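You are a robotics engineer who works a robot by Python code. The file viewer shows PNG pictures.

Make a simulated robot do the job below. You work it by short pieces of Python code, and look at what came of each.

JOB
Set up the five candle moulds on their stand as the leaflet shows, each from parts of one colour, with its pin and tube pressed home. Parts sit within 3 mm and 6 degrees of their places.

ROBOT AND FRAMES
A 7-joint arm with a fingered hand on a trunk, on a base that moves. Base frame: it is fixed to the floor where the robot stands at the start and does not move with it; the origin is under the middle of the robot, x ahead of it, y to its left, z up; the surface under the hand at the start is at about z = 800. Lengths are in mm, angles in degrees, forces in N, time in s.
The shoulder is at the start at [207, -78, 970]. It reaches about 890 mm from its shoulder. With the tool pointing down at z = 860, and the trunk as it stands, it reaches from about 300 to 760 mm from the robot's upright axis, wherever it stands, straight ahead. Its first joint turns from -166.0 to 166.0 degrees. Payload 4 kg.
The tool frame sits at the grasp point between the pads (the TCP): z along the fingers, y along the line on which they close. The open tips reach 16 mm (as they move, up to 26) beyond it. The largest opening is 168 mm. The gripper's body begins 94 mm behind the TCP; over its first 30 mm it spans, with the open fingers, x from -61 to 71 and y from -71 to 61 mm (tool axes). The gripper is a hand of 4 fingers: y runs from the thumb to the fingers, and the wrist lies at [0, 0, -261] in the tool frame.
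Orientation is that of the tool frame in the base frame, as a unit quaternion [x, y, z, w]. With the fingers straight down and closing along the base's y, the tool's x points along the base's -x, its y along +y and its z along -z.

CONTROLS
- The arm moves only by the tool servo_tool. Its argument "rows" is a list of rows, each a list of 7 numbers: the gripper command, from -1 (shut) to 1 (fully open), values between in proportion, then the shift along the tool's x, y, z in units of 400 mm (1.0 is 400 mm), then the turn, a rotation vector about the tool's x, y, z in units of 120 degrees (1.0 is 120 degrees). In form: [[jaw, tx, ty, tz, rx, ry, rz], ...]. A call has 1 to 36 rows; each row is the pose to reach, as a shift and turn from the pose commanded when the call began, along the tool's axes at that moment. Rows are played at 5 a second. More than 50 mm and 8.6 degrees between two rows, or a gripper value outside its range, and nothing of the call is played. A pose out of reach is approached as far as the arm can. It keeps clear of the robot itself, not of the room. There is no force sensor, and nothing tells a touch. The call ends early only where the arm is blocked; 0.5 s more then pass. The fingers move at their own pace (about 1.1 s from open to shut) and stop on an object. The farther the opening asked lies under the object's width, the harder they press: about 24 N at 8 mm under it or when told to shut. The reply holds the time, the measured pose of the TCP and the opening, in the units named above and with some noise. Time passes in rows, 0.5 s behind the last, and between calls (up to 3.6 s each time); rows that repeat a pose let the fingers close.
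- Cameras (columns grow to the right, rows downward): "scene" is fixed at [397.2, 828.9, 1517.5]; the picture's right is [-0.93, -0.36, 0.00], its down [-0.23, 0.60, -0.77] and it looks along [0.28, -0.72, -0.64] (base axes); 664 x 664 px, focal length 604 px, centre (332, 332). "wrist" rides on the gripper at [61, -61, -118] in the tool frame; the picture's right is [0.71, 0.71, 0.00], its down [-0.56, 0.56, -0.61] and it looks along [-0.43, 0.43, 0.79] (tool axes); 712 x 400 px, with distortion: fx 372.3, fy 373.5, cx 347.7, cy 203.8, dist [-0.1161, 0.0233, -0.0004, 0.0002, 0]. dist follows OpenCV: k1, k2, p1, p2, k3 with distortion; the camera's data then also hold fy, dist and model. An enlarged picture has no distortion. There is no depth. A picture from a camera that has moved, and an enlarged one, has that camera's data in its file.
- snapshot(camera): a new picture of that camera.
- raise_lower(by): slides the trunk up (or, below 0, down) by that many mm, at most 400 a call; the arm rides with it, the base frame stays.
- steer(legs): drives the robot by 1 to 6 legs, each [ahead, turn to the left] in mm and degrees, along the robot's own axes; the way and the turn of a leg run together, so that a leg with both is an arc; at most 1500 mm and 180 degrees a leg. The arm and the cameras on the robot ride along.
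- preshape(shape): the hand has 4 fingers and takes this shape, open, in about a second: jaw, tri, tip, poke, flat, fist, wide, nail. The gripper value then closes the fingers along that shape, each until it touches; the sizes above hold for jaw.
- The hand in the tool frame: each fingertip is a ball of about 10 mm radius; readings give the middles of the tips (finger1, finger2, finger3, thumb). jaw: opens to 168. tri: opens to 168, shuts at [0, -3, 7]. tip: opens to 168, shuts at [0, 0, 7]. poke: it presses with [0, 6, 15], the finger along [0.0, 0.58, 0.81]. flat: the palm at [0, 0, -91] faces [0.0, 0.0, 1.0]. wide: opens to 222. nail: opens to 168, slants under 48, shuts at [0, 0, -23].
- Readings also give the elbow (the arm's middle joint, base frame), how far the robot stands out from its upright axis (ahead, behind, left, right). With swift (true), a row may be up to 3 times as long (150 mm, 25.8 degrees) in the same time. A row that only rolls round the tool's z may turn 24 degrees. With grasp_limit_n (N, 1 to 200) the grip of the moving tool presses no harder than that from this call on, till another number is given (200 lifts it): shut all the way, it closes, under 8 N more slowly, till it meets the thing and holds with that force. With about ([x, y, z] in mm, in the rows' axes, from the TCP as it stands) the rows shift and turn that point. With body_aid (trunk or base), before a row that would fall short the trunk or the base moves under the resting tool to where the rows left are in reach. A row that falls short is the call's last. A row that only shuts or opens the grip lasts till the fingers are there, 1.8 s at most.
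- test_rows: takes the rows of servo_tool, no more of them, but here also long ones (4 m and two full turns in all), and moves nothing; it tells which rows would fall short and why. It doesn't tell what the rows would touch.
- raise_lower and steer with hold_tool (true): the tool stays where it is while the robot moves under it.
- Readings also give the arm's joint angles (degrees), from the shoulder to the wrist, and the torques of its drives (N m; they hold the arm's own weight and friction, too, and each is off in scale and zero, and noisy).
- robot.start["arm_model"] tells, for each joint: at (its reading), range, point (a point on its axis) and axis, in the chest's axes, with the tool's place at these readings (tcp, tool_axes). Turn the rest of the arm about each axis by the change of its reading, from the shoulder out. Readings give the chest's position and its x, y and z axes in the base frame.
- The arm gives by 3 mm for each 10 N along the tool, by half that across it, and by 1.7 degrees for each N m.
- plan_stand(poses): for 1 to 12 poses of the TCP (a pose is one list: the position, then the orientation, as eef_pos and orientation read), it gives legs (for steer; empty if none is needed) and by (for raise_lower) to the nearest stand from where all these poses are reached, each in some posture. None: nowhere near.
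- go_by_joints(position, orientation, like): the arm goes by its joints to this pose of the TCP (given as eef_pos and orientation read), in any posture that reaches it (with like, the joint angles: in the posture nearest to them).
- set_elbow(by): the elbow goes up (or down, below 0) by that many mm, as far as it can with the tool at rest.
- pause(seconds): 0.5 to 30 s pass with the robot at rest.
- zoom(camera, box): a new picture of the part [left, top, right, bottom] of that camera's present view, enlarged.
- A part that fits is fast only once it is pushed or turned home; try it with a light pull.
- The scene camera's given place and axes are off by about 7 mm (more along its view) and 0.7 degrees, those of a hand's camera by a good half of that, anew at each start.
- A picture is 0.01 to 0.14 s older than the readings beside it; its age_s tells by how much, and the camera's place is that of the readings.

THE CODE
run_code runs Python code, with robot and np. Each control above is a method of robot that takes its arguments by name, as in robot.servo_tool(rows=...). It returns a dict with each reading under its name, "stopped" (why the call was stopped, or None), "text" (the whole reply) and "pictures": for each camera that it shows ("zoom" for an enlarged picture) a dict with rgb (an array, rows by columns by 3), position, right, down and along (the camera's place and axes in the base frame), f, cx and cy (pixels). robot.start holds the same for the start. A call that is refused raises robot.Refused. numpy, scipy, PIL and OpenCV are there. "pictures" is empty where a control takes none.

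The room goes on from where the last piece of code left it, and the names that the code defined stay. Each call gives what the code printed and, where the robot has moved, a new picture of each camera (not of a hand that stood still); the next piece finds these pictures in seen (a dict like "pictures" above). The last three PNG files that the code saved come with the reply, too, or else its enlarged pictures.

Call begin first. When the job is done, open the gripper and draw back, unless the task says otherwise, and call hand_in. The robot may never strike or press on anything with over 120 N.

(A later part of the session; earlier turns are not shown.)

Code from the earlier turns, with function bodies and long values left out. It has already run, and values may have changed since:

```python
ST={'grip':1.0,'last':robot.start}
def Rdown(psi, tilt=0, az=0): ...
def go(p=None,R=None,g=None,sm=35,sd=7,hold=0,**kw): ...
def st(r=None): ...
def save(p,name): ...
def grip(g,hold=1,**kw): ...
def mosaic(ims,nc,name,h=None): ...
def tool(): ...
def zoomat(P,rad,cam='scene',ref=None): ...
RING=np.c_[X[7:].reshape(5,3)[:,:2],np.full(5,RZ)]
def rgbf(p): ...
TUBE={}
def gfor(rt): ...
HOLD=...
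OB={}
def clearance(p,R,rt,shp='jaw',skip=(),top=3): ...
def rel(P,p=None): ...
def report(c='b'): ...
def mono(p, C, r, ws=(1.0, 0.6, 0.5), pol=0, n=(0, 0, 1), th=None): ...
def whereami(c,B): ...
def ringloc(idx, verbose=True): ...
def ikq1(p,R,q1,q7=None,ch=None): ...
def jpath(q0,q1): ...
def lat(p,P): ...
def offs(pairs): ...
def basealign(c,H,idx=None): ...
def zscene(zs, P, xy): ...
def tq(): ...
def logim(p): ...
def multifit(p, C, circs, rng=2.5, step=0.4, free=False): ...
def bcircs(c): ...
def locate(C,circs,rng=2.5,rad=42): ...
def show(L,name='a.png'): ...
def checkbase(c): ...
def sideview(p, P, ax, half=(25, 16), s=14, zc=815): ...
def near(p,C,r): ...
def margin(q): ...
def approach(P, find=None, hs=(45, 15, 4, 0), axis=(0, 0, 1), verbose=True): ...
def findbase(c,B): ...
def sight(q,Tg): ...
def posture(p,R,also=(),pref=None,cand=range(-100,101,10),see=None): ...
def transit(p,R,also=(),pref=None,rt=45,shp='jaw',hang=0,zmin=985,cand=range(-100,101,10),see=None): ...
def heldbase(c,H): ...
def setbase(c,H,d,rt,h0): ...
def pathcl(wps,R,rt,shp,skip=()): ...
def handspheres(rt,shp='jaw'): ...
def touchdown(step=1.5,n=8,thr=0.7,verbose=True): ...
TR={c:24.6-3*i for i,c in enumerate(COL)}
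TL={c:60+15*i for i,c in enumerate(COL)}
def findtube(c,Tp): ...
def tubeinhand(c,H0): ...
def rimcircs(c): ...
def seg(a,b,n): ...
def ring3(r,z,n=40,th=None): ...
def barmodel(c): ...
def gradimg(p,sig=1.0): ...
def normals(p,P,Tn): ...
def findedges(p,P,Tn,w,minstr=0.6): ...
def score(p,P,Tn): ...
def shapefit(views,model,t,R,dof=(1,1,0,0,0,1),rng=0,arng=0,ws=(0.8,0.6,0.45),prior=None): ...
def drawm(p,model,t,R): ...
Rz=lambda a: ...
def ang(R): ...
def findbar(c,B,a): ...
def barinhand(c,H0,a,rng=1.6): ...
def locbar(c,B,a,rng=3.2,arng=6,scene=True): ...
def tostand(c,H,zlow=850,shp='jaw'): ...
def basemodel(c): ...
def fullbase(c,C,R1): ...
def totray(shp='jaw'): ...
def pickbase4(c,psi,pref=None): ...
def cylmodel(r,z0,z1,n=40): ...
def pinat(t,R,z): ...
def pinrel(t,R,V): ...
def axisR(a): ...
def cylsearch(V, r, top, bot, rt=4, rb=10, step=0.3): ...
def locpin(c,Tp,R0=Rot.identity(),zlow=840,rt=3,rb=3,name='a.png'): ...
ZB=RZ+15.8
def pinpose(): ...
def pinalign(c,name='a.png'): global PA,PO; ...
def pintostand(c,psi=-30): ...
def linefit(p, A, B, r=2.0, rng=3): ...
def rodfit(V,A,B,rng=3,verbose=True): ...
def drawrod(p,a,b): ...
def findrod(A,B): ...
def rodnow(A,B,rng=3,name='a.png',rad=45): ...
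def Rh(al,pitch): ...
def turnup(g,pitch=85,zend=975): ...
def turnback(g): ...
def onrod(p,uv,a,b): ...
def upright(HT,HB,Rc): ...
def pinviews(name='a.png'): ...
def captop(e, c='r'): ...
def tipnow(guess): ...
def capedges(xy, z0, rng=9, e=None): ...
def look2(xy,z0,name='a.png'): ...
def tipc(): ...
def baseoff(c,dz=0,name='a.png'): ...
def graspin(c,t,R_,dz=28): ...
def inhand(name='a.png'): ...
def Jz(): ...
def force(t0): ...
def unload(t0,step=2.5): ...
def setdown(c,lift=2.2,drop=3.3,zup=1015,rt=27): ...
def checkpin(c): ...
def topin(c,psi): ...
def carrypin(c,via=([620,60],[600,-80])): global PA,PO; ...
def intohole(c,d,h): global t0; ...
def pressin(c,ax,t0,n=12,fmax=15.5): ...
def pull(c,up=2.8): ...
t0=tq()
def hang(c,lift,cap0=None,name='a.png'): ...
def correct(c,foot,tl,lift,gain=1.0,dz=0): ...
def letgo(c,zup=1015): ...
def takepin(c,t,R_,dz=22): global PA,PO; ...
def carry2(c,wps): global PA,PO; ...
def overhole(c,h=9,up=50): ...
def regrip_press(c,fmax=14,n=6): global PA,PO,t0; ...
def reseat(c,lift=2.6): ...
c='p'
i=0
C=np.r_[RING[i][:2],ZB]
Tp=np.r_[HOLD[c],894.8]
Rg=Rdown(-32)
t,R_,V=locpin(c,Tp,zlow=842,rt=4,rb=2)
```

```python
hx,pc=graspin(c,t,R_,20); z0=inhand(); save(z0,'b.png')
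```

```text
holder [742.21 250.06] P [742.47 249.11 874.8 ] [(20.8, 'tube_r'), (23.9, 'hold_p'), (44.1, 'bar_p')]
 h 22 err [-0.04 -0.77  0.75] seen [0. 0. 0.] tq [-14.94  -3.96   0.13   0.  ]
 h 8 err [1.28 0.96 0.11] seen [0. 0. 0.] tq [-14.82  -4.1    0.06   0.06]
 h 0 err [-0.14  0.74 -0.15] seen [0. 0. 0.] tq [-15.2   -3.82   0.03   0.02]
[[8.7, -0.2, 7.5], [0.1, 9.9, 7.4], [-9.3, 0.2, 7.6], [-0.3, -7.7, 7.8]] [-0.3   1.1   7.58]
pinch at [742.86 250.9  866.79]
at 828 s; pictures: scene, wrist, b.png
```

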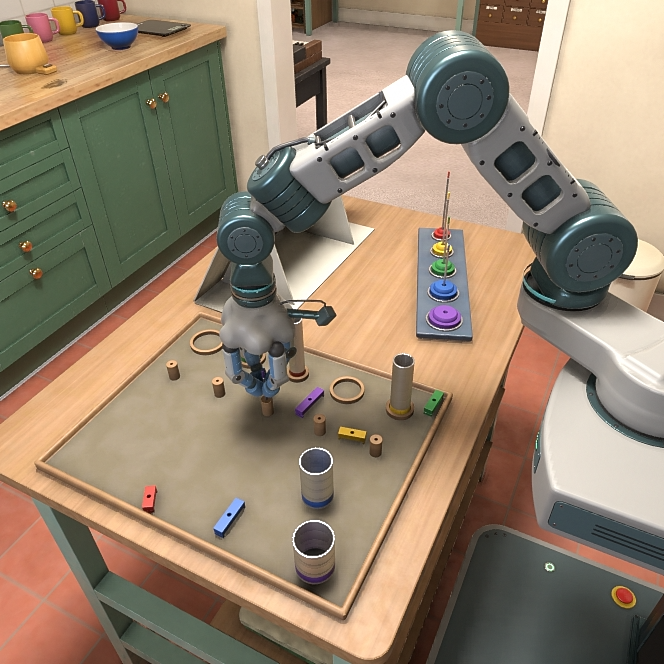

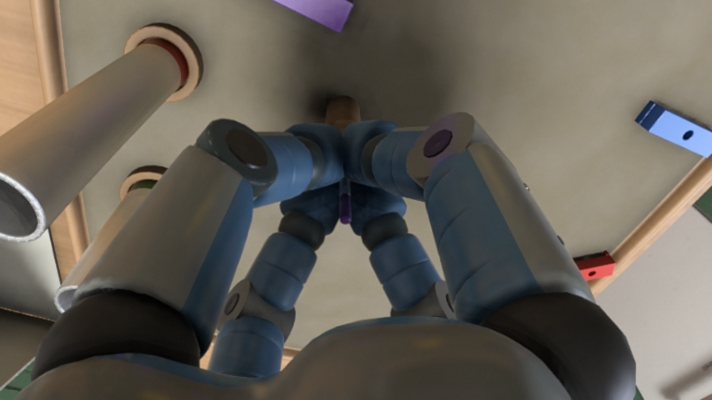

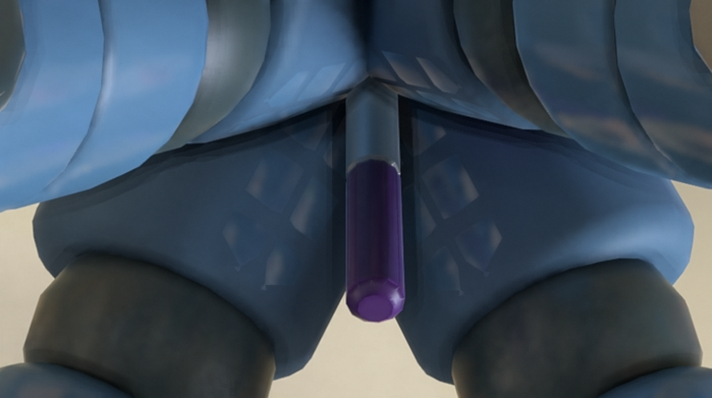

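```python
PO=np.r_[tipc()[:2],-(t[2]-tool()[0][2])]; PA=np.array([0,0,-1.])
go(ST['cmd'][0]+[-0.4,-0.6,12],sm=4); go(ST['cmd'][0]+[0,0,28],sm=6,hold=1); OB['pin_p']=[]; ims=[z0,inhand()]
go(ST['cmd'][0]*[1,1,0]+[0,0,1010],sm=18); ims.append(inhand())
carry2(c,[([640,100,1010],Rdown(-30)),([555,-20,985],Rdown(-30))])
```

```text
pos [ 639.7  101.6 1009.5] err [-0.3  1.6 -0.5] angerr [ 0.08 -0.14  0.09] gap 0.1 q [50.1, -68.3, 4.0, 111.7, 0.0, 64.2, -46.9] base [168.3, 163.9, -5.2] trunk [-586.0, 4.0] t 835.1
pos [554.9 -20.7 985.6] err [-0.1 -0.7  0.6] angerr [ 0.08 -0.14  0.09] gap 0.1 q [66.7, -66.3, -4.1, 125.9, -0.1, 58.1, -65.3] base [168.3, 163.9, -5.2] trunk [-586.0, 4.0] t 837.6
p tip [ 556.71  -19.77 1006.36] axis [-0.03  0.06] 0.08
[-0.47  1.31  6.5 ] [ -0.48   1.39 -20.43] [-0.  0. -1.]
at 838 s; pictures: scene, wrist, b.png, a.png
```

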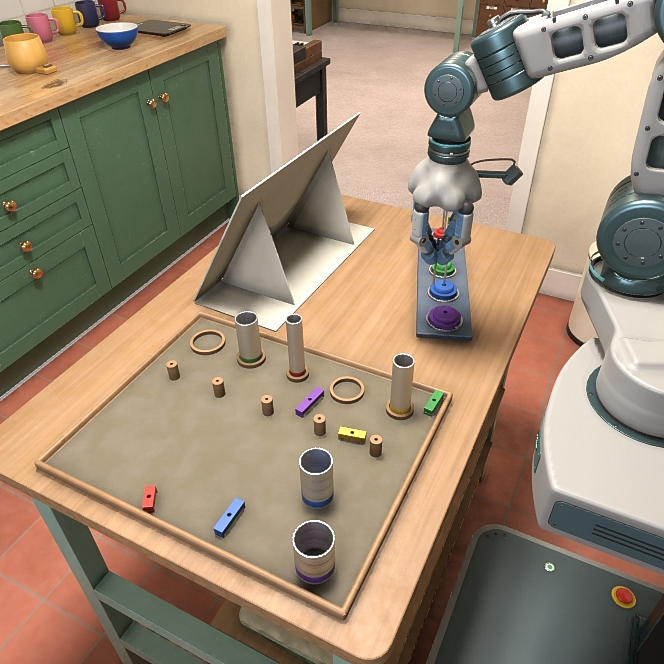

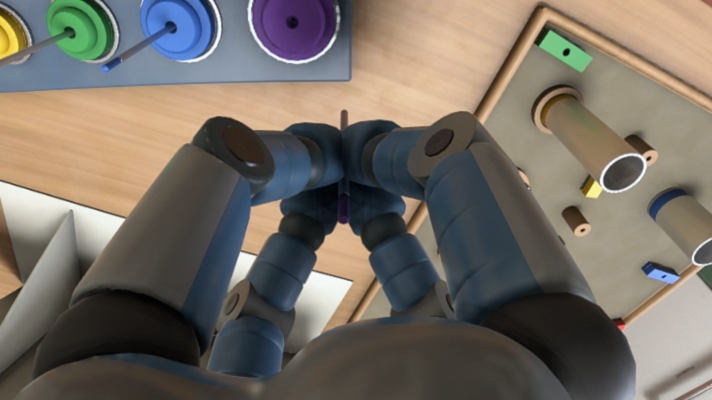

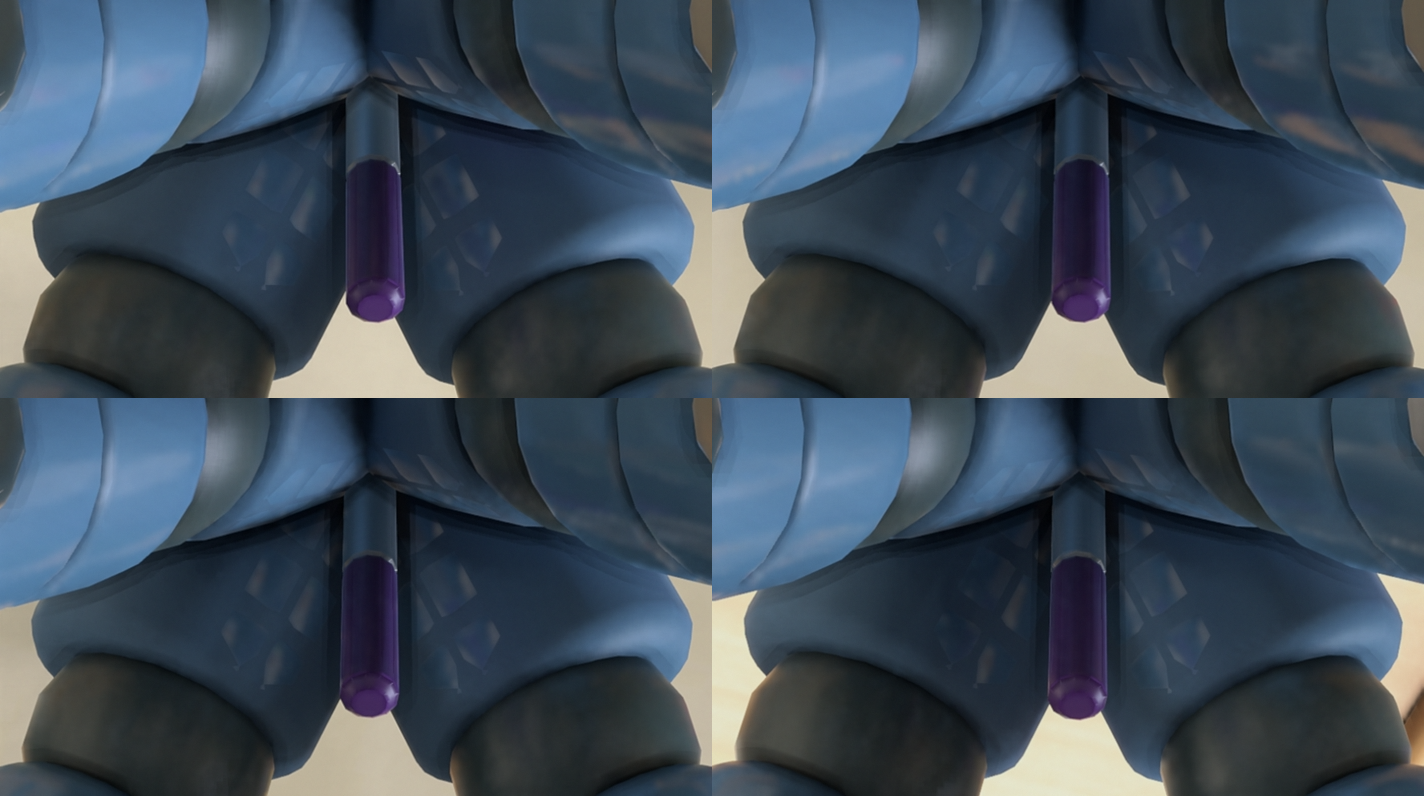

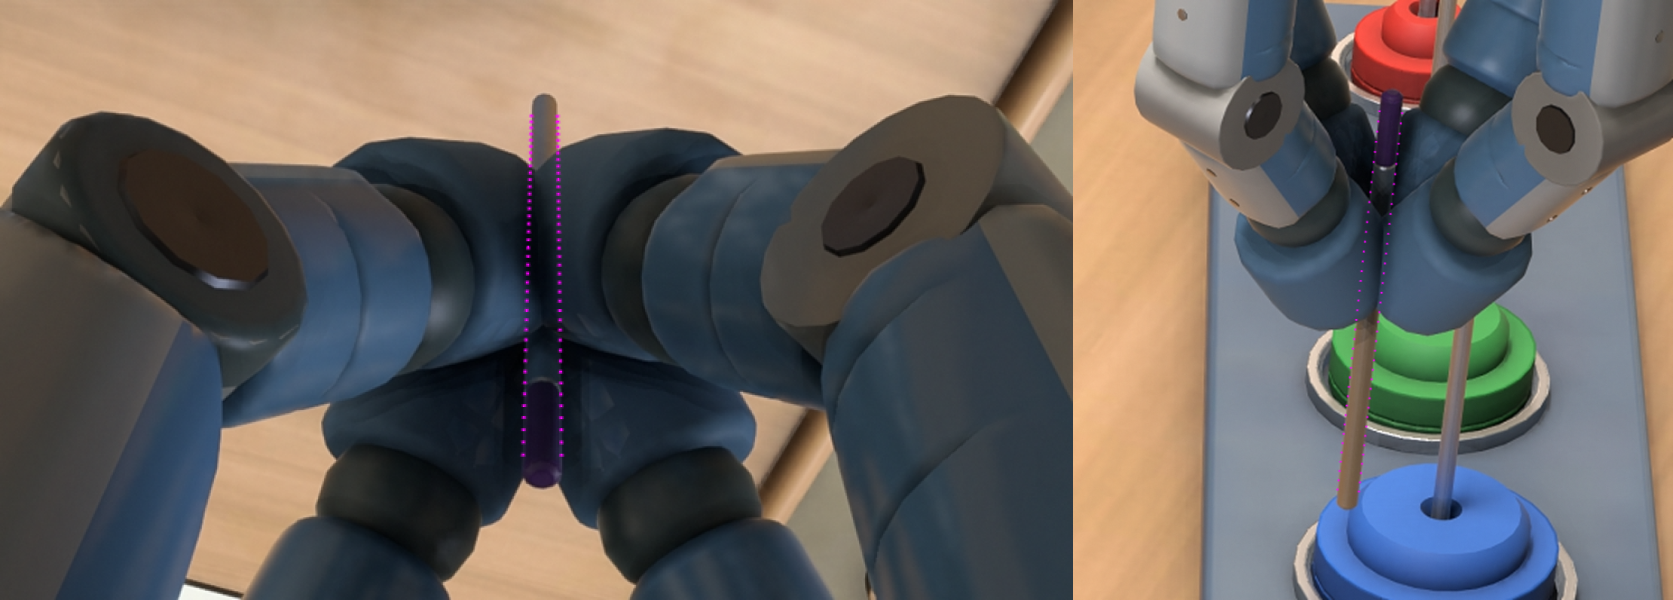

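```python
d,h,ax=overhole(c,10,35)
if np.linalg.norm(d)<3: d,h,ax=intohole(c,d,h)
```

```text
[536.86 -63.54 912.91] [(51.8, 'spin_b'), (41.2, 'spin_b')]
pos [537.2 -62.6 912.2] err [ 0.34  0.94 -0.71] angerr [-0.14  0.11 -0.02] gap 0.1 q [71.1, -62.8, 5.3, 132.4, 0.0, 42.2, -73.4] base [168.2, 163.9, -5.2] trunk [-586.0, 4.0] t 840.2
[[8.7, -0.2, 7.5], [0.0, 9.2, 7.2], [-9.3, 0.2, 7.6], [-0.3, -7.7, 7.8]]
p tip [537.63 -62.39 932.65] axis [ 0.01 -0.12] 0.06
  end [-0.4   0.47  9.31] hole w [-0.66  0.22] s [-0.51  0.21] offset [0.12 0.21] 0.06 0.06 0.06
p tip [537.96 -63.   926.55] axis [-0.16 -0.07] 0.06
  end [ 0.18 -0.29  3.21] hole w [-0.66  0.22] s [-0.52  0.2 ] offset [ 0.71 -0.54] 0.06 0.06 0.07
F 1.0596738959160703
p tip [538.34 -63.24 917.96] axis [0.29 1.21] 0.07
  end [-0.09 -2.38 -5.36] hole w [-0.77 -0.16] s [-0.52  0.23] offset [ 0.4  -2.19] 0.06 0.05 0.06
at 843 s; pictures: scene, wrist, a.png, b.png
```

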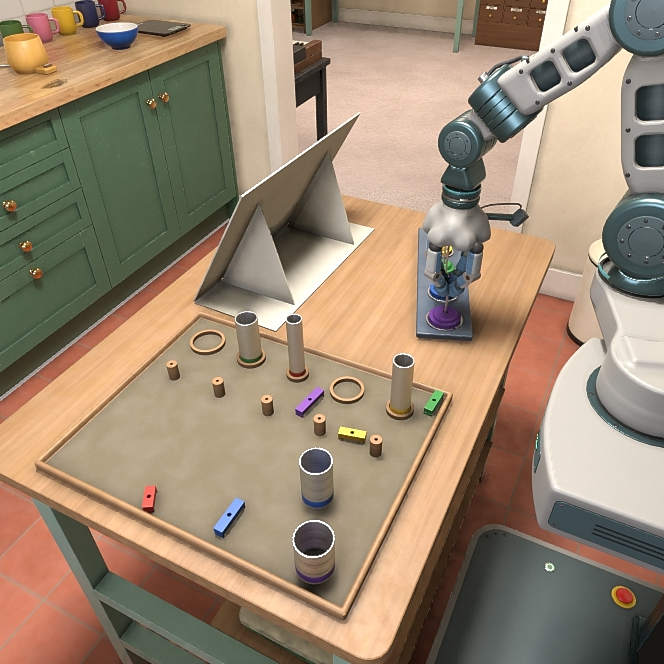

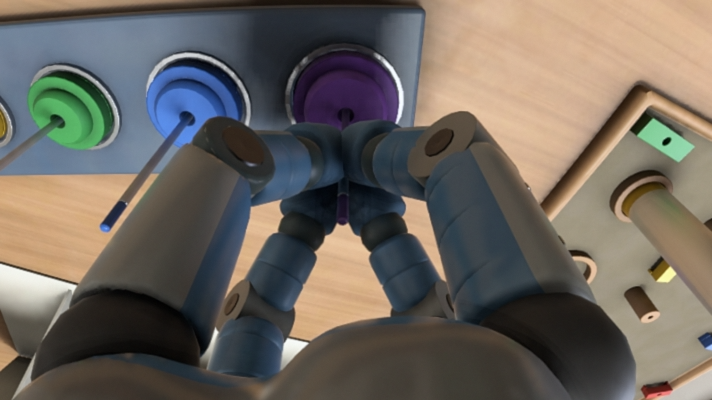

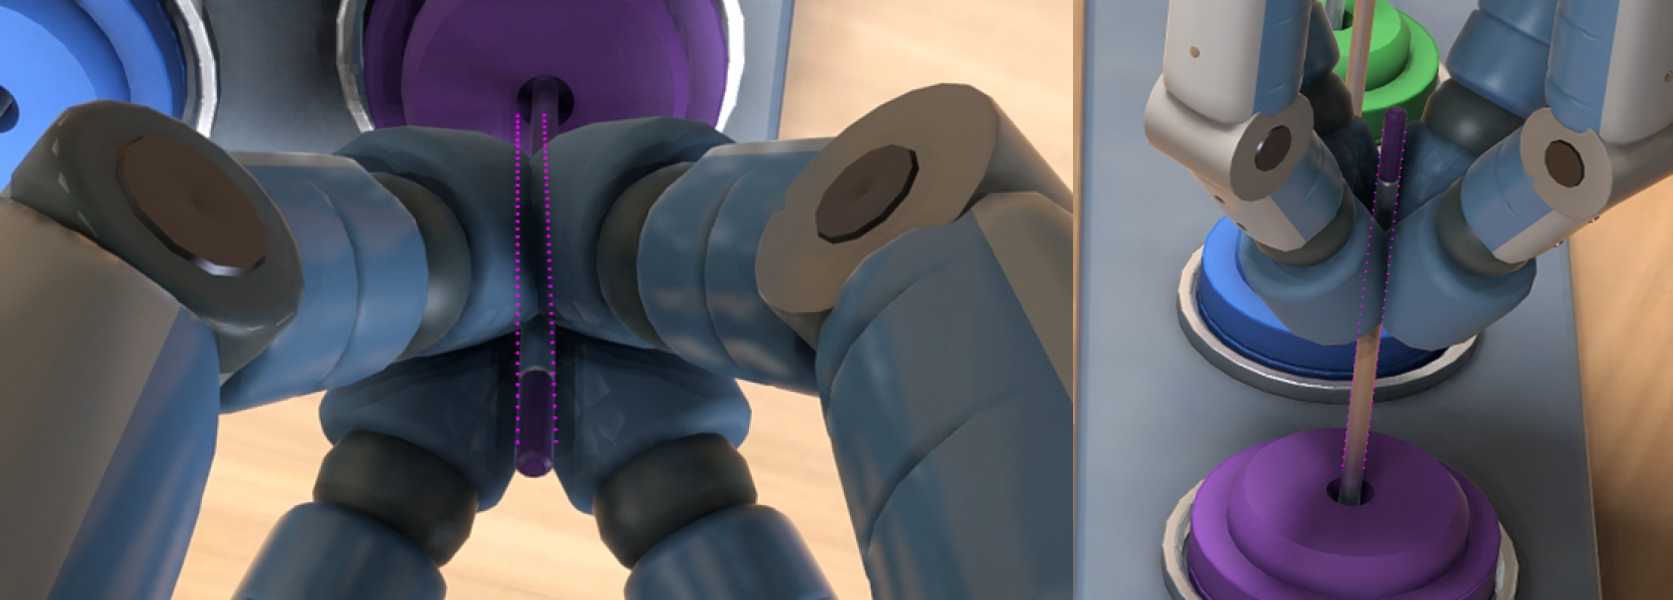

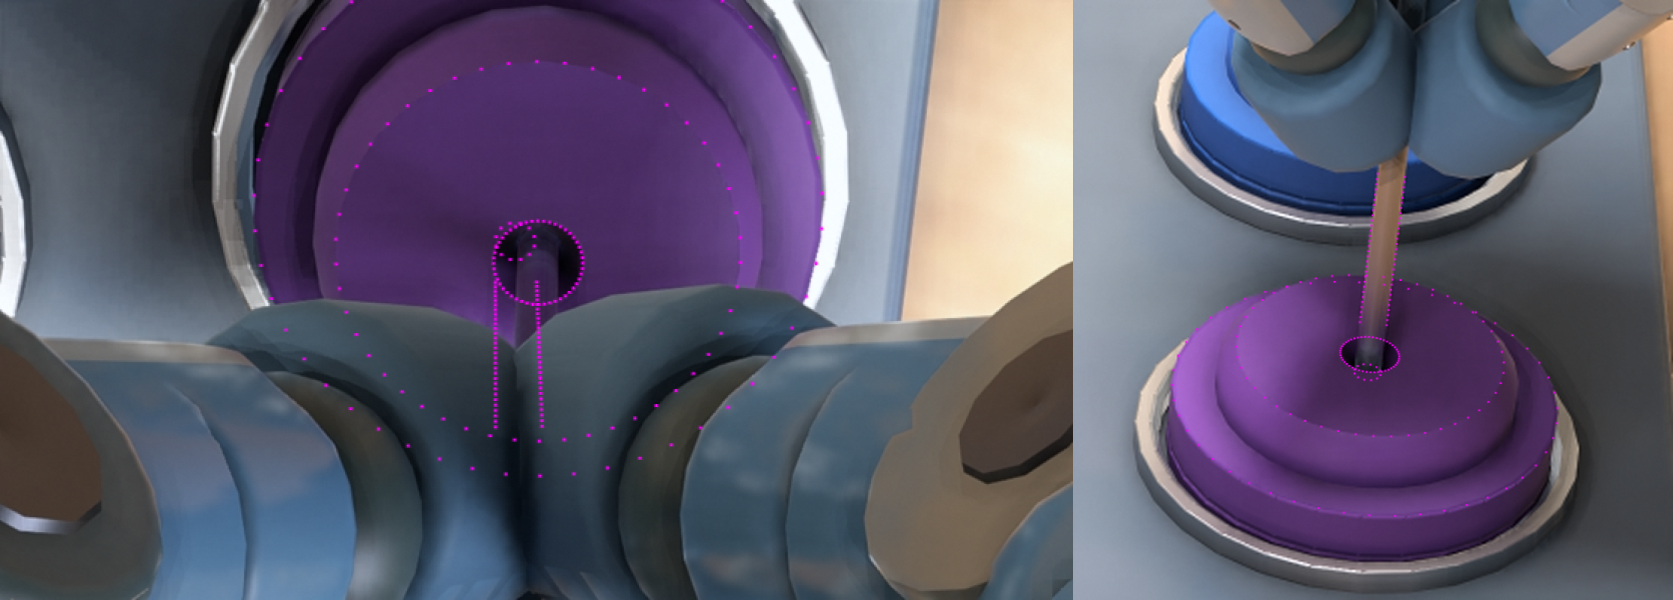

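```python
tt,RT=tool(); pc=tt+RT.apply(tipc()); ax=np.r_[(pc[:2]-(C[:2]+[-0.5,0.2]))/50,1]; print(ax)
b=pressin(c,ax,t0,n=11,fmax=14); pull(c,2.3)
```

```text
[ 0.01 -0.01  1.  ]
895.4 [536.2  -63.55 895.95] F 3.2 cap vs home 9.4
893.4 [536.01 -62.79 894.18] F 1.8 cap vs home 7.3
891.4 [536.56 -62.68 892.85] F 2.4 cap vs home 5.7
889.4 [536.13 -62.79 890.62] F 4.5 cap vs home 4.4
887.4 [536.35 -63.23 889.61] F 6.6 cap vs home 3.4
885.4 [535.7  -62.25 886.7 ] F 5.8 cap vs home -0.1
883.4 [535.7  -62.47 885.44] F 6.0 cap vs home -1.0
881.4 [536.14 -62.4  884.9 ] F 9.1 cap vs home -1.2
879.4 [536.7  -62.84 884.28] F 12.1 cap vs home -1.2
877.4 [537.11 -62.92 883.86] F 16.7 cap vs home -1.0
[[8.7, -0.2, 7.5], [-0.3, 10.0, 7.1], [-8.3, 0.2, 7.0], [-0.5, -6.8, 7.5]]
  unload 884.9 [535.78 -62.1  885.81] 1.5
-1.849999999979218
[535.62 -61.81 887.46] -0.38585688431674964 0.30000000002064553
at 853 s; pictures: scene, wrist, a.png
```

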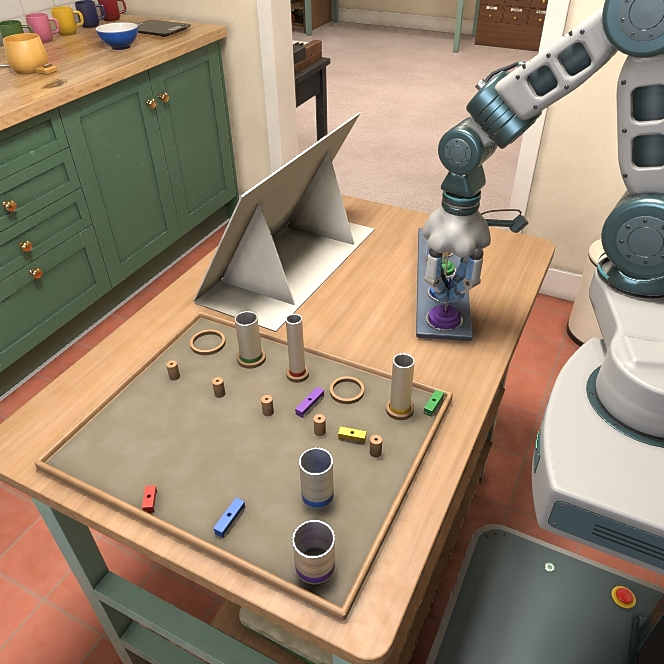

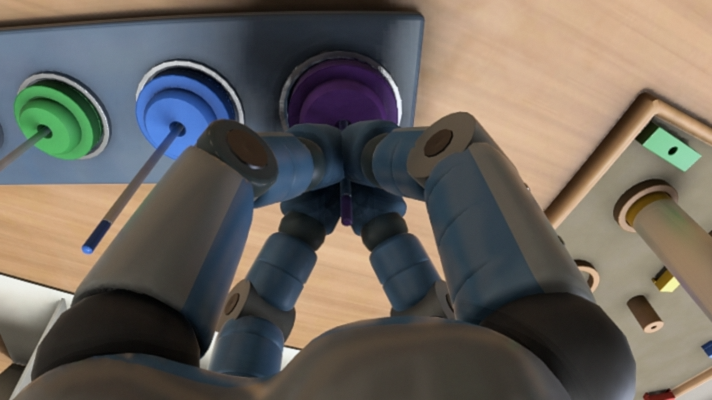

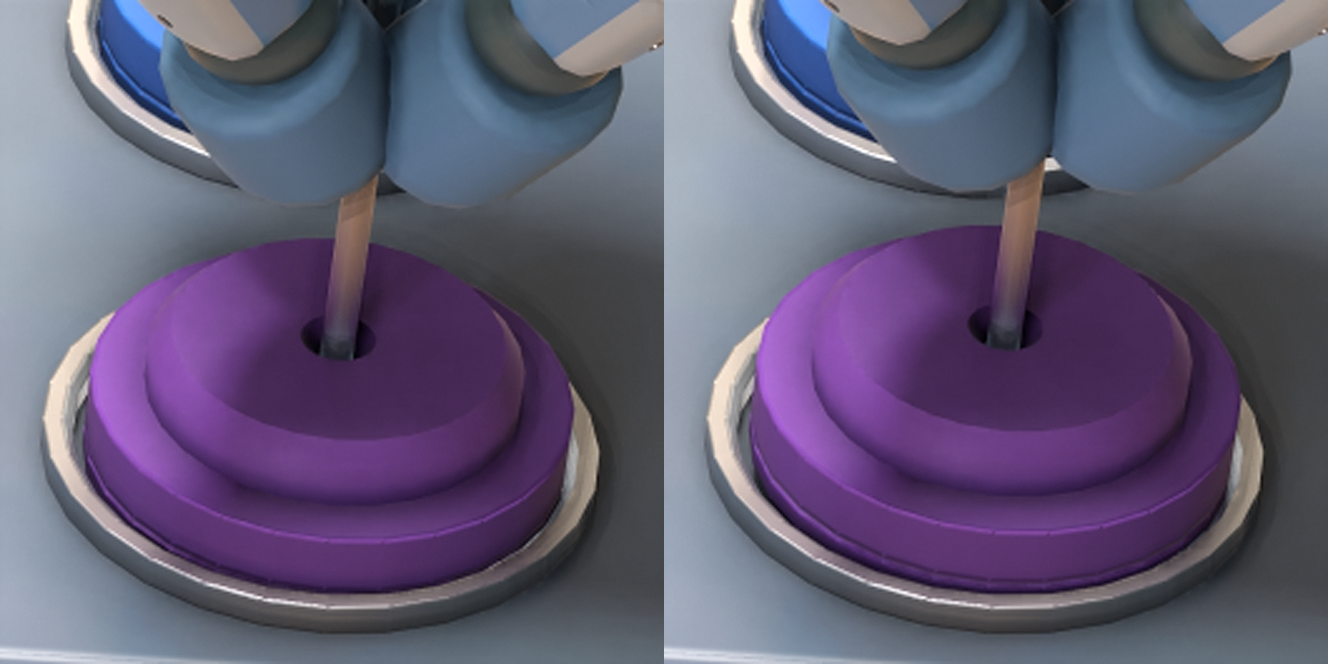

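```python
foot,tl=hang(c,1.7)
```

```text
hole [-1.12  1.64] cap [-1.58  3.01] tilt deg [-0.42  1.22] foot [-0.98  1.23]
at 853 s; pictures: a.png
```

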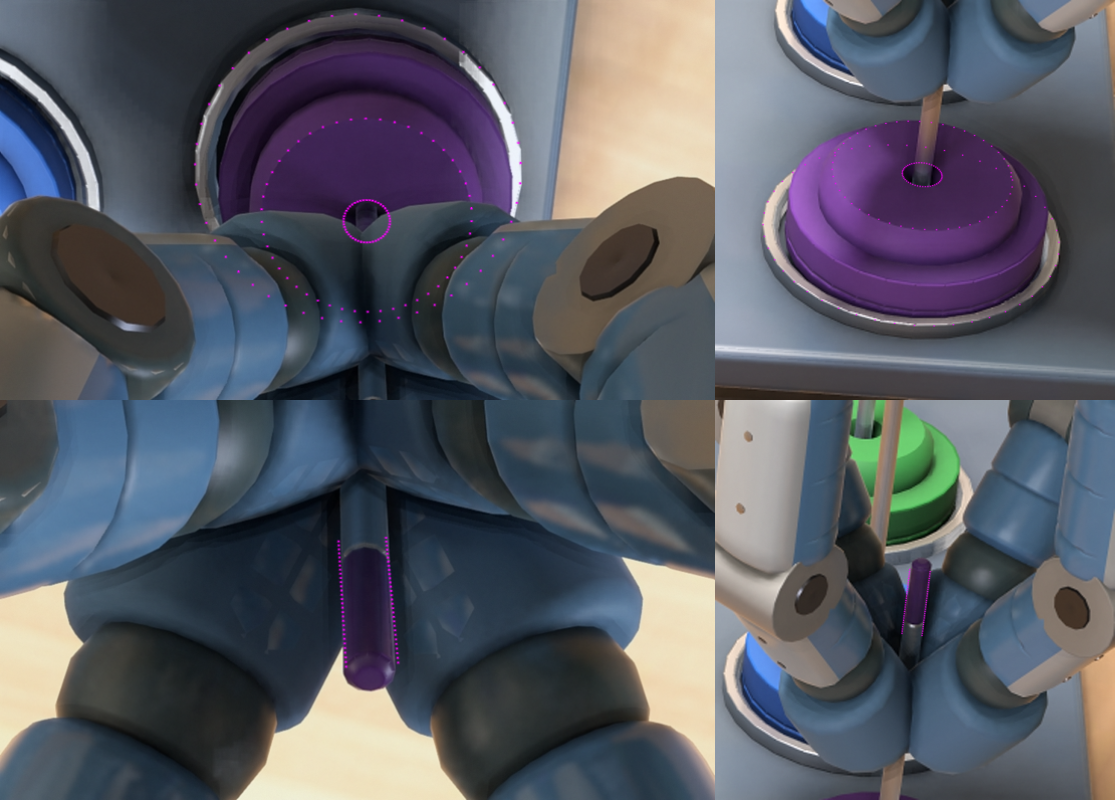

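```python
correct(c,foot,tl,1.7,gain=0.8,dz=0.5); foot,tl=reseat(c,2.2)
```

```text
hole [-0.34  0.4 ] cap [-0.08  0.14] tilt deg [ 0.23 -0.24] foot [-0.42  0.48]
hole [-0.17  0.25] cap [ 0.01 -0.32] tilt deg [ 0.16 -0.52] foot [-0.22  0.42]
-0.923253982001035
2.385046601452877
hole [0.56 0.1 ] cap [ 0.78 -0.03] tilt deg [ 0.2  -0.11] foot [0.49 0.14]
at 857 s; pictures: scene, wrist, a.png
```

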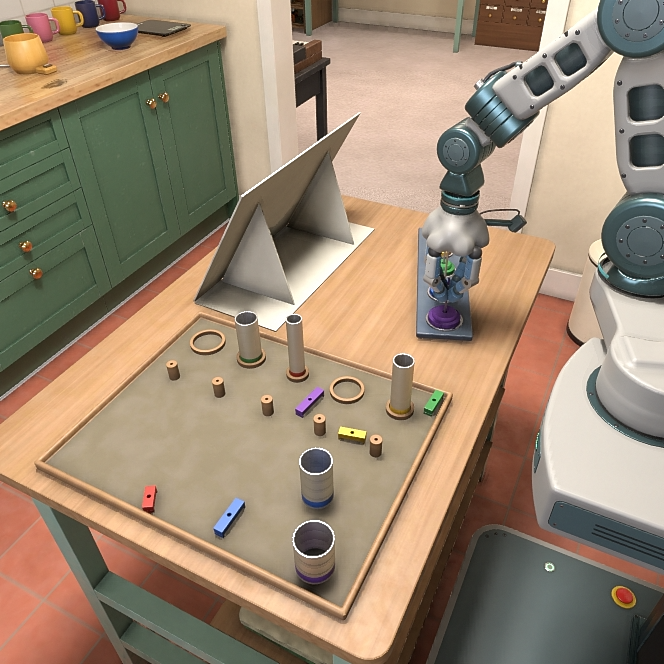

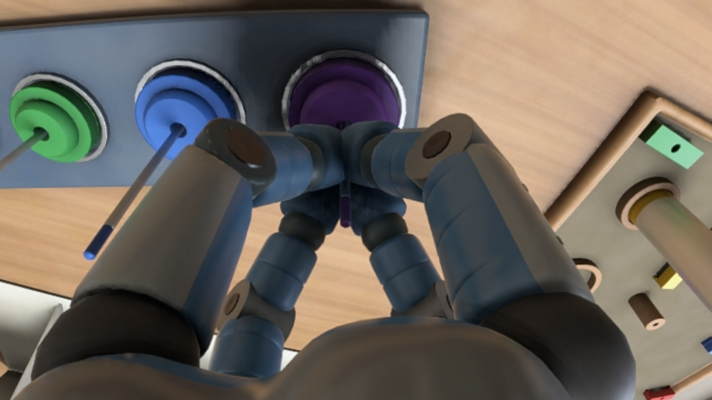

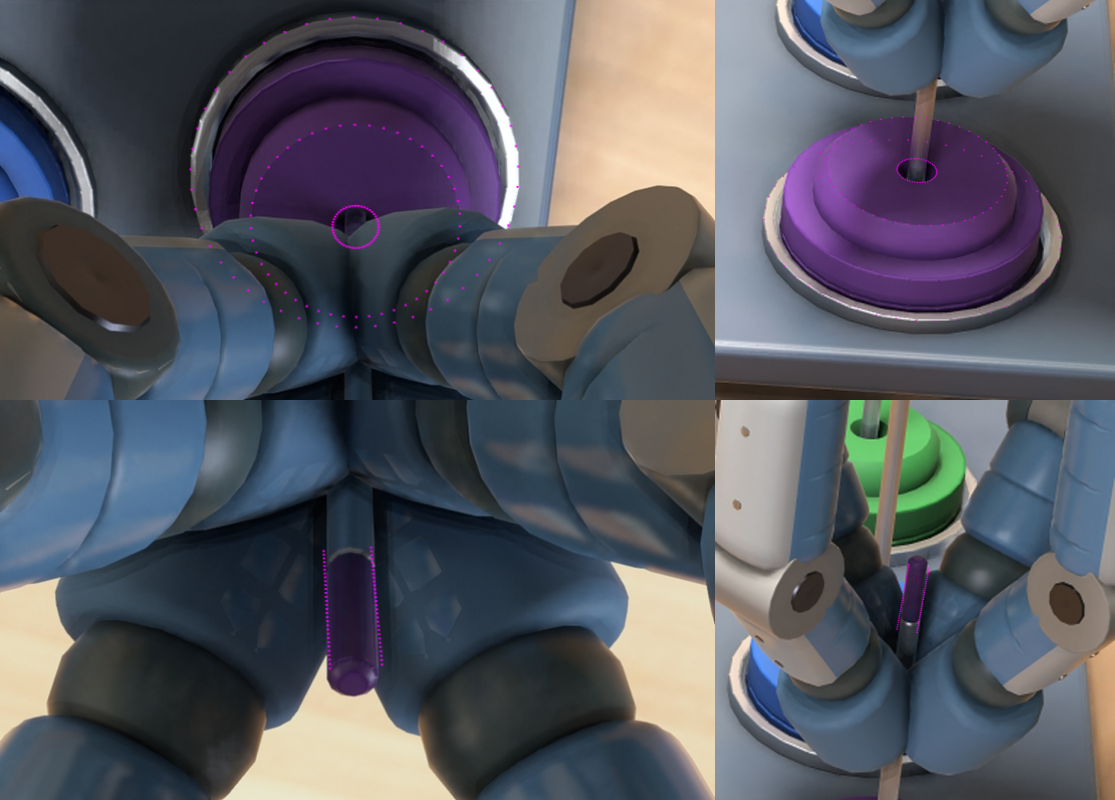

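```python
letgo(c)
print(TUBE,TR,TL)
```

```text
pos [ 536.5  -63.7 1015.5] err [-0.45  1.13  0.5 ] angerr [ 0.44 -0.12 -0.02] gap 34.4 q [72.3, -63.5, -5.8, 121.5, -0.8, 64.3, -73.0] base [168.2, 163.9, -5.2] trunk [-586.0, 4.0] t 860.9
   [0.76 0.01] ring [-0.92 -0.1 ] 0.04 0.09
   [ 0.68 -0.63] ring [-0.06  0.21] 0.04 0.1
base off [ 0.58 -0.03]
p tip [538.6  -62.79 909.3 ] axis [ 0.12 -0.18] 0.06
cap 0.25000000001841727
{'p': (array([573.11, 460.98, 865.9 ]), 24.758891968404605), 'b': (array([609.6, 365.2, 881.5]), 21.6), 'g': (array([825.54, 147.28, 895.18]), 18.572335479872528), 'y': (array([551.34, 171.98, 910.78]), 15.547758503508229), 'r': (array([733.71, 156.17, 926.03]), 12.630716867285862)} {'p': 24.6, 'b': 21.6, 'g': 18.6, 'y': 15.600000000000001, 'r': 12.600000000000001} {'p': 60, 'b': 75, 'g': 90, 'y': 105, 'r': 120}
at 861 s; pictures: scene, wrist, b.png, a.png
```

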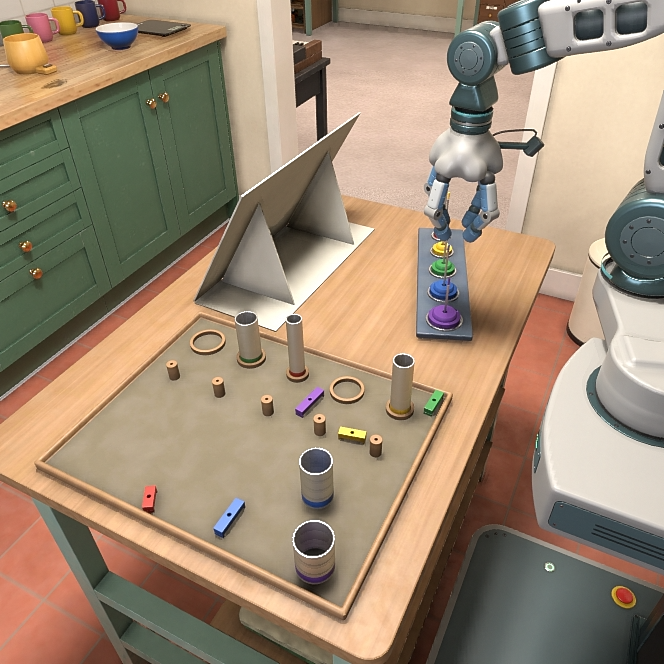

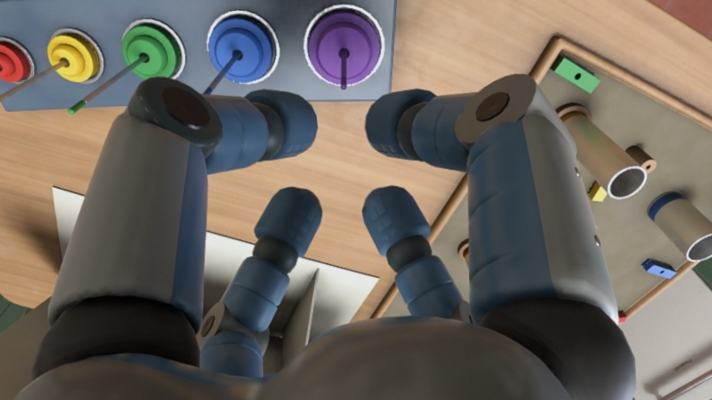

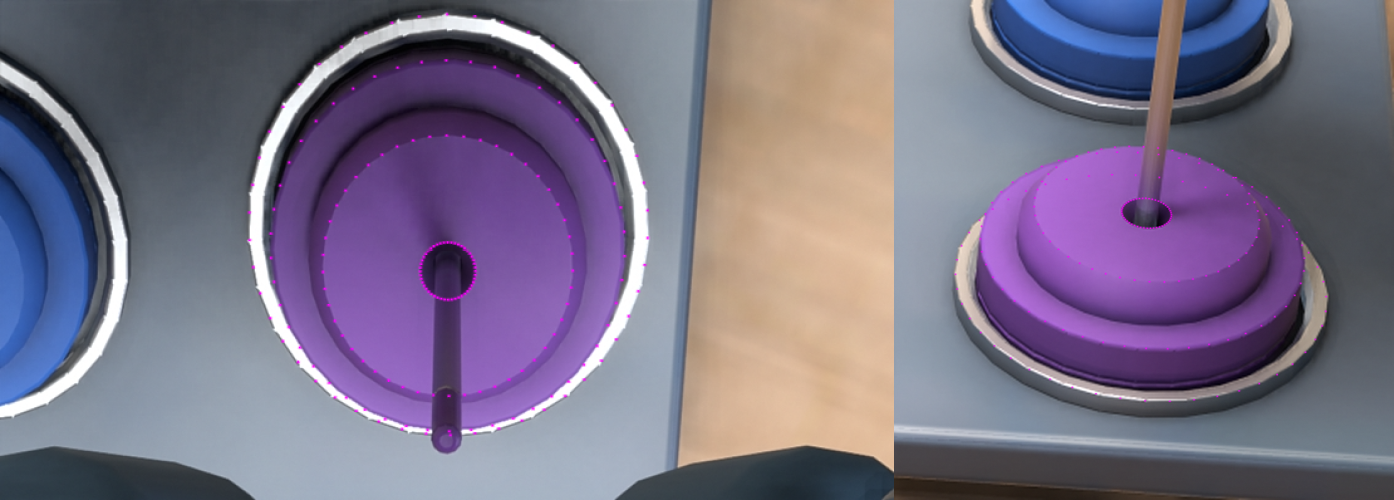

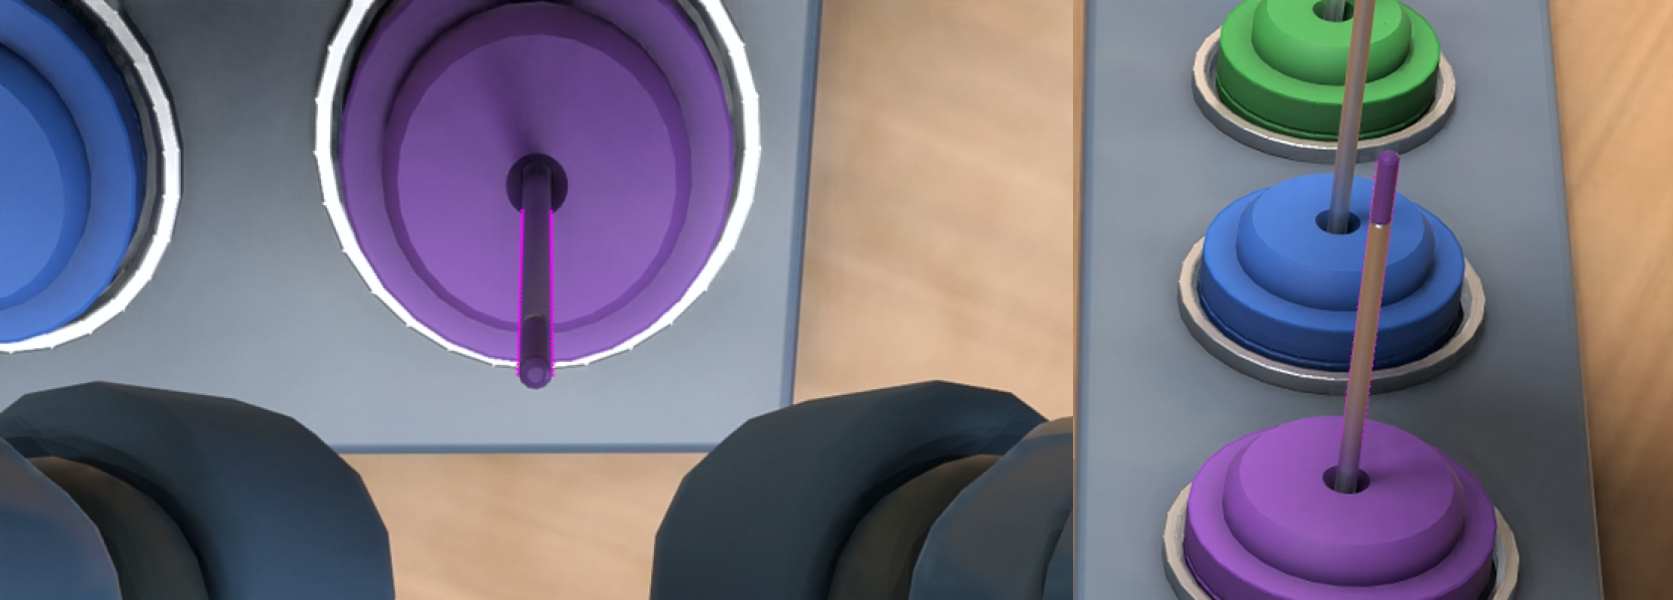

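```python
for q1 in(35,45,55,65): print(q1,[ikq1(np.r_[RING[4][:2],z],Rdown(-30),q1)[0].round() for z in(1095,935)],round(sight(ikq1(np.r_[RING[4][:2],945],Rdown(-30),q1)[0],np.r_[RING[4][:2],850])))
def totube(c,psi,cand=range(-100,101,10)):
    Tp=np.r_[TUBE[c][0][:2],806.5+TL[c]]; Rg=Rdown(psi); rt=TR[c]+24
    print('clear',clearance(Tp-[0,0,8],Rg,rt,skip=('tube_'+c,)))
    totray('jaw'); grip(gfor(rt),hold=2)
    transit([*Tp[:2],1010],Rg,[(Tp-[0,0,8],Rg)],rt=rt,see=Tp-[0,0,30],cand=cand); st()
    go(Tp+[0,0,32],sm=15,hold=1); st(); f=findtube(c,Tp); dv=f(); print('seen',dv); save(ST['pic'],'a.png'); return Tp+dv*[1,1,0]
c='r'; Tp=totube(c,-28,[10,20,30])
```

```text
35 [array([  35.,   17.,   46.,   32.,   -0.,  102., -117.]), array([  35.,   17.,   43.,   69.,    0.,   68., -117.])] 99
45 [array([  45.,    4.,   42.,   38.,   -0.,  100., -114.]), array([  45.,    4.,   42.,   71.,    0.,   67., -114.])] 123
55 [array([  55.,  -10.,   43.,   36.,   -0.,  100., -110.]), array([  55.,  -10.,   42.,   70.,    0.,   67., -110.])] 149
65 [array([  65.,  -23.,   49.,   26.,   -0.,  105., -107.]), array([  65.,  -23.,   44.,   67.,    0.,   69., -107.])] 177
clear [(30.9, 'tube_g'), (79.8, 'hold_p'), (81.3, 'bar_p')]
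posture [array([ 50., -62.,  -8., 118.,  -0.,  70., -43.])] 5 path [ 538.13  -63.74 1029.55    0.  ] [ 600.     60.   1040.      0.36] (100.4, 'spin_b') None
posture [array([ 10., -21.,   9., 106.,  -0.,  66., -56.]), array([ 10., -21.,  17., 114.,  -0.,  48., -56.])] 5 path [ 599.46   60.64 1010.      0.  ] [ 733.71  156.17 1040.3     0.11] (68.7, 'tube_r') 163
pos [ 733.6  156.3 1010.1] err [-0.11  0.13  0.1 ] angerr [ 0.08  0.33 -0.02] gap 52.5 q [11.1, -22.4, 9.1, 105.2, -0.4, 66.0, -55.3] base [168.2, 163.9, -5.2] trunk [-586.0, 4.0] t 865.7
pos [733.6 155.4 957.4] err [-0.11 -0.77 -1.1 ] angerr [ 0.08  0.33 -0.02] gap 52.5 q [11.5, -23.0, 13.4, 110.8, -0.3, 56.2, -55.3] base [168.3, 163.9, -5.2] trunk [-586.0, 4.0] t 866.8
seen [-0.09 -1.09  0.  ]
at 867 s; pictures: scene, wrist, a.png
```

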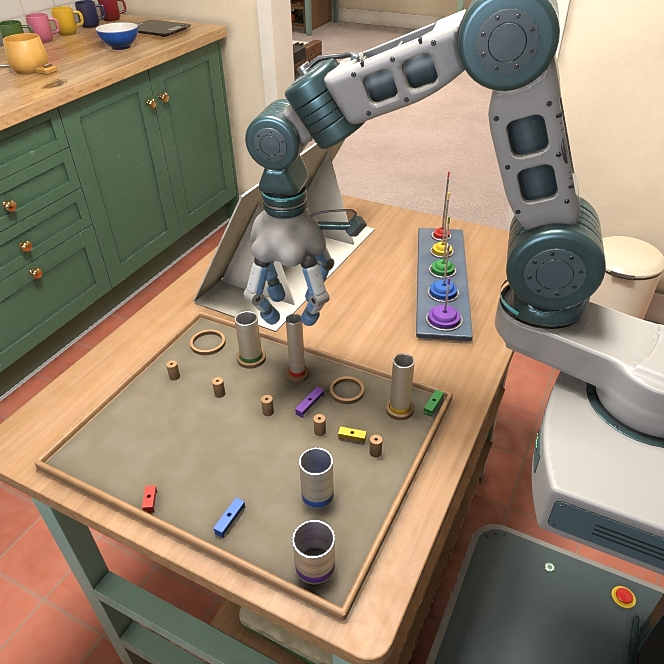

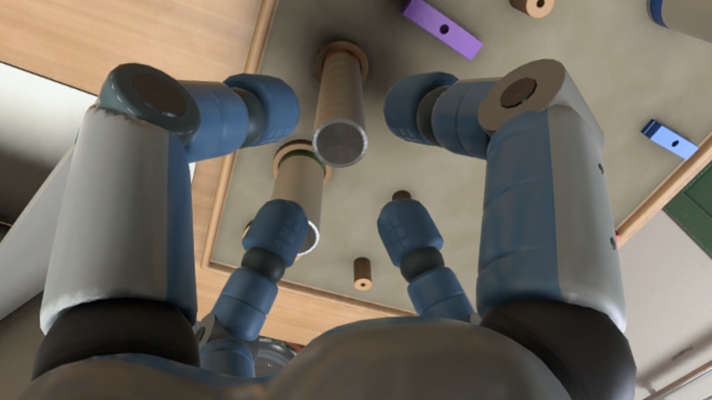

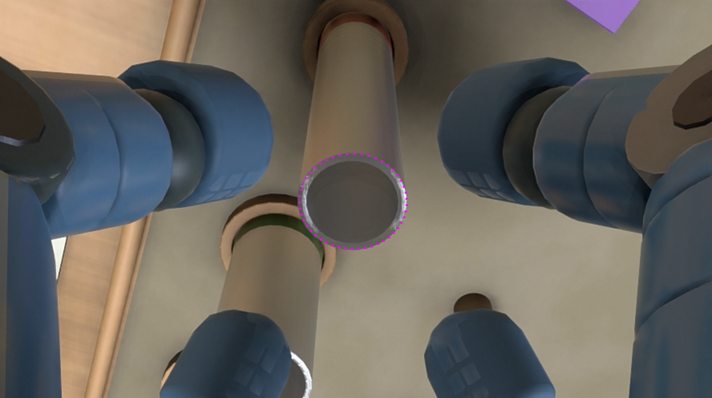

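```python
def tubemodel(c,ztop=-30,bottom=True,rim=True):
    r=TR[c]; L=TL[c]; sil=cylmodel(r,ztop,-L+1.5,40)
    def m(p,t,R):
        v=R.inv().apply(p['position']-t); d=np.hypot(v[0],v[1]); a=np.arctan2(v[1],v[0]); b=np.arccos(min(r/d,1)); M=[sil(p,t,R)]
        arc=lambda th,z,rr:np.c_[rr*np.cos(th),rr*np.sin(th),np.full(len(th),z),-np.sin(th),np.cos(th),0*th]
        if bottom: M.append(arc(a+np.linspace(-b,b,30)*0.9,-L,r))
        if rim: M.append(arc(a+np.linspace(b,2*np.pi-b,36),0,r))
        return np.concatenate(M)
    return m
def tubepose(c,rt=1.5,rb=5,name='a.png',bottom=True,search=True):
    global TO,TA
    tt,RT=tool(); t=tt+RT.apply(TO); R=axisR(RT.apply(TA)); L=TL[c]
    V=[zoomat(t-R.apply([0,0,L*0.3]),max(48,TR[c]*2.4),'wrist'),zoomat(t-R.apply([0,0,L/2]),L/2+22)]
    if search:
        a,b=cylsearch(V,TR[c],t-R.apply([0,0,30]),t-R.apply([0,0,L-3]),rt+1,rb); R=axisR(a-b); t=a+R.apply([0,0,30])
    m=tubemodel(c,bottom=bottom); t,R,e=shapefit(V,m,t,R,dof=(1,1,1,1,1,0),ws=(1.0,0.7,0.5)); mosaic([drawm(v,m,t,R) for v in V],2,name,h=600)
    tt,RT=V[0]['tool']; TO=RT.inv().apply(t-tt); TA=RT.inv().apply(R.apply([0,0,1])); print(c,'top',t,'tilt',np.degrees(R.apply([0,0,1])[:2]),round(e,2),'in hand',TO,TA); return t,R
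def taketube(c,Tp,dz=14):
    global TO,TA
    f=findtube(c,Tp); approach(Tp-[0,0,dz],f,hs=(28,12,0)); grip(-1,hold=3,grasp_limit_n=12); print(ST['last']['fingertips'],tipc())
    tt,RT=tool(); TO=np.r_[tipc()[:2],-(Tp[2]-tt[2])]; TA=np.array([0,0,-1.])
    go(ST['cmd'][0]+[0,0,10],sm=4); go(ST['cmd'][0]+[0,0,20],sm=8,hold=1); print(ST['last']['fingertips']); OB['tube_'+c]=[]
    return tubepose(c)
t,R_=taketube(c,Tp)
```

```text
h 28 err [-0.01  1.28 -0.17] seen [-0.48 -0.83  0.  ] tq [-10.78  -4.05   0.1    0.  ]
 h 12 err [ 0.65 -0.12 -0.02] seen [-1.29 -0.69  0.  ] tq [-11.78  -3.95   0.1    0.03]
 h 0 err [-2.92 -3.22  0.75] seen [1.71 2.43 0.  ] tq [-11.23  -3.99   0.09  -0.02]
[[19.1, 0.2, 6.0], [0.1, 23.5, 7.2], [-19.5, -0.3, 5.6], [-0.1, -16.5, 6.5]] [-0.2   3.5   6.32]
[[18.1, 0.2, 6.3], [0.1, 23.5, 7.2], [-19.5, -0.3, 5.6], [-0.1, -16.5, 6.5]]
r top [733.57 160.64 956.84] tilt [-0.3   2.67] 0.08 in hand [  2.48   6.73 -13.6 ] [ 0.03  0.04 -1.  ]
at 874 s; pictures: scene, wrist, a.png
```

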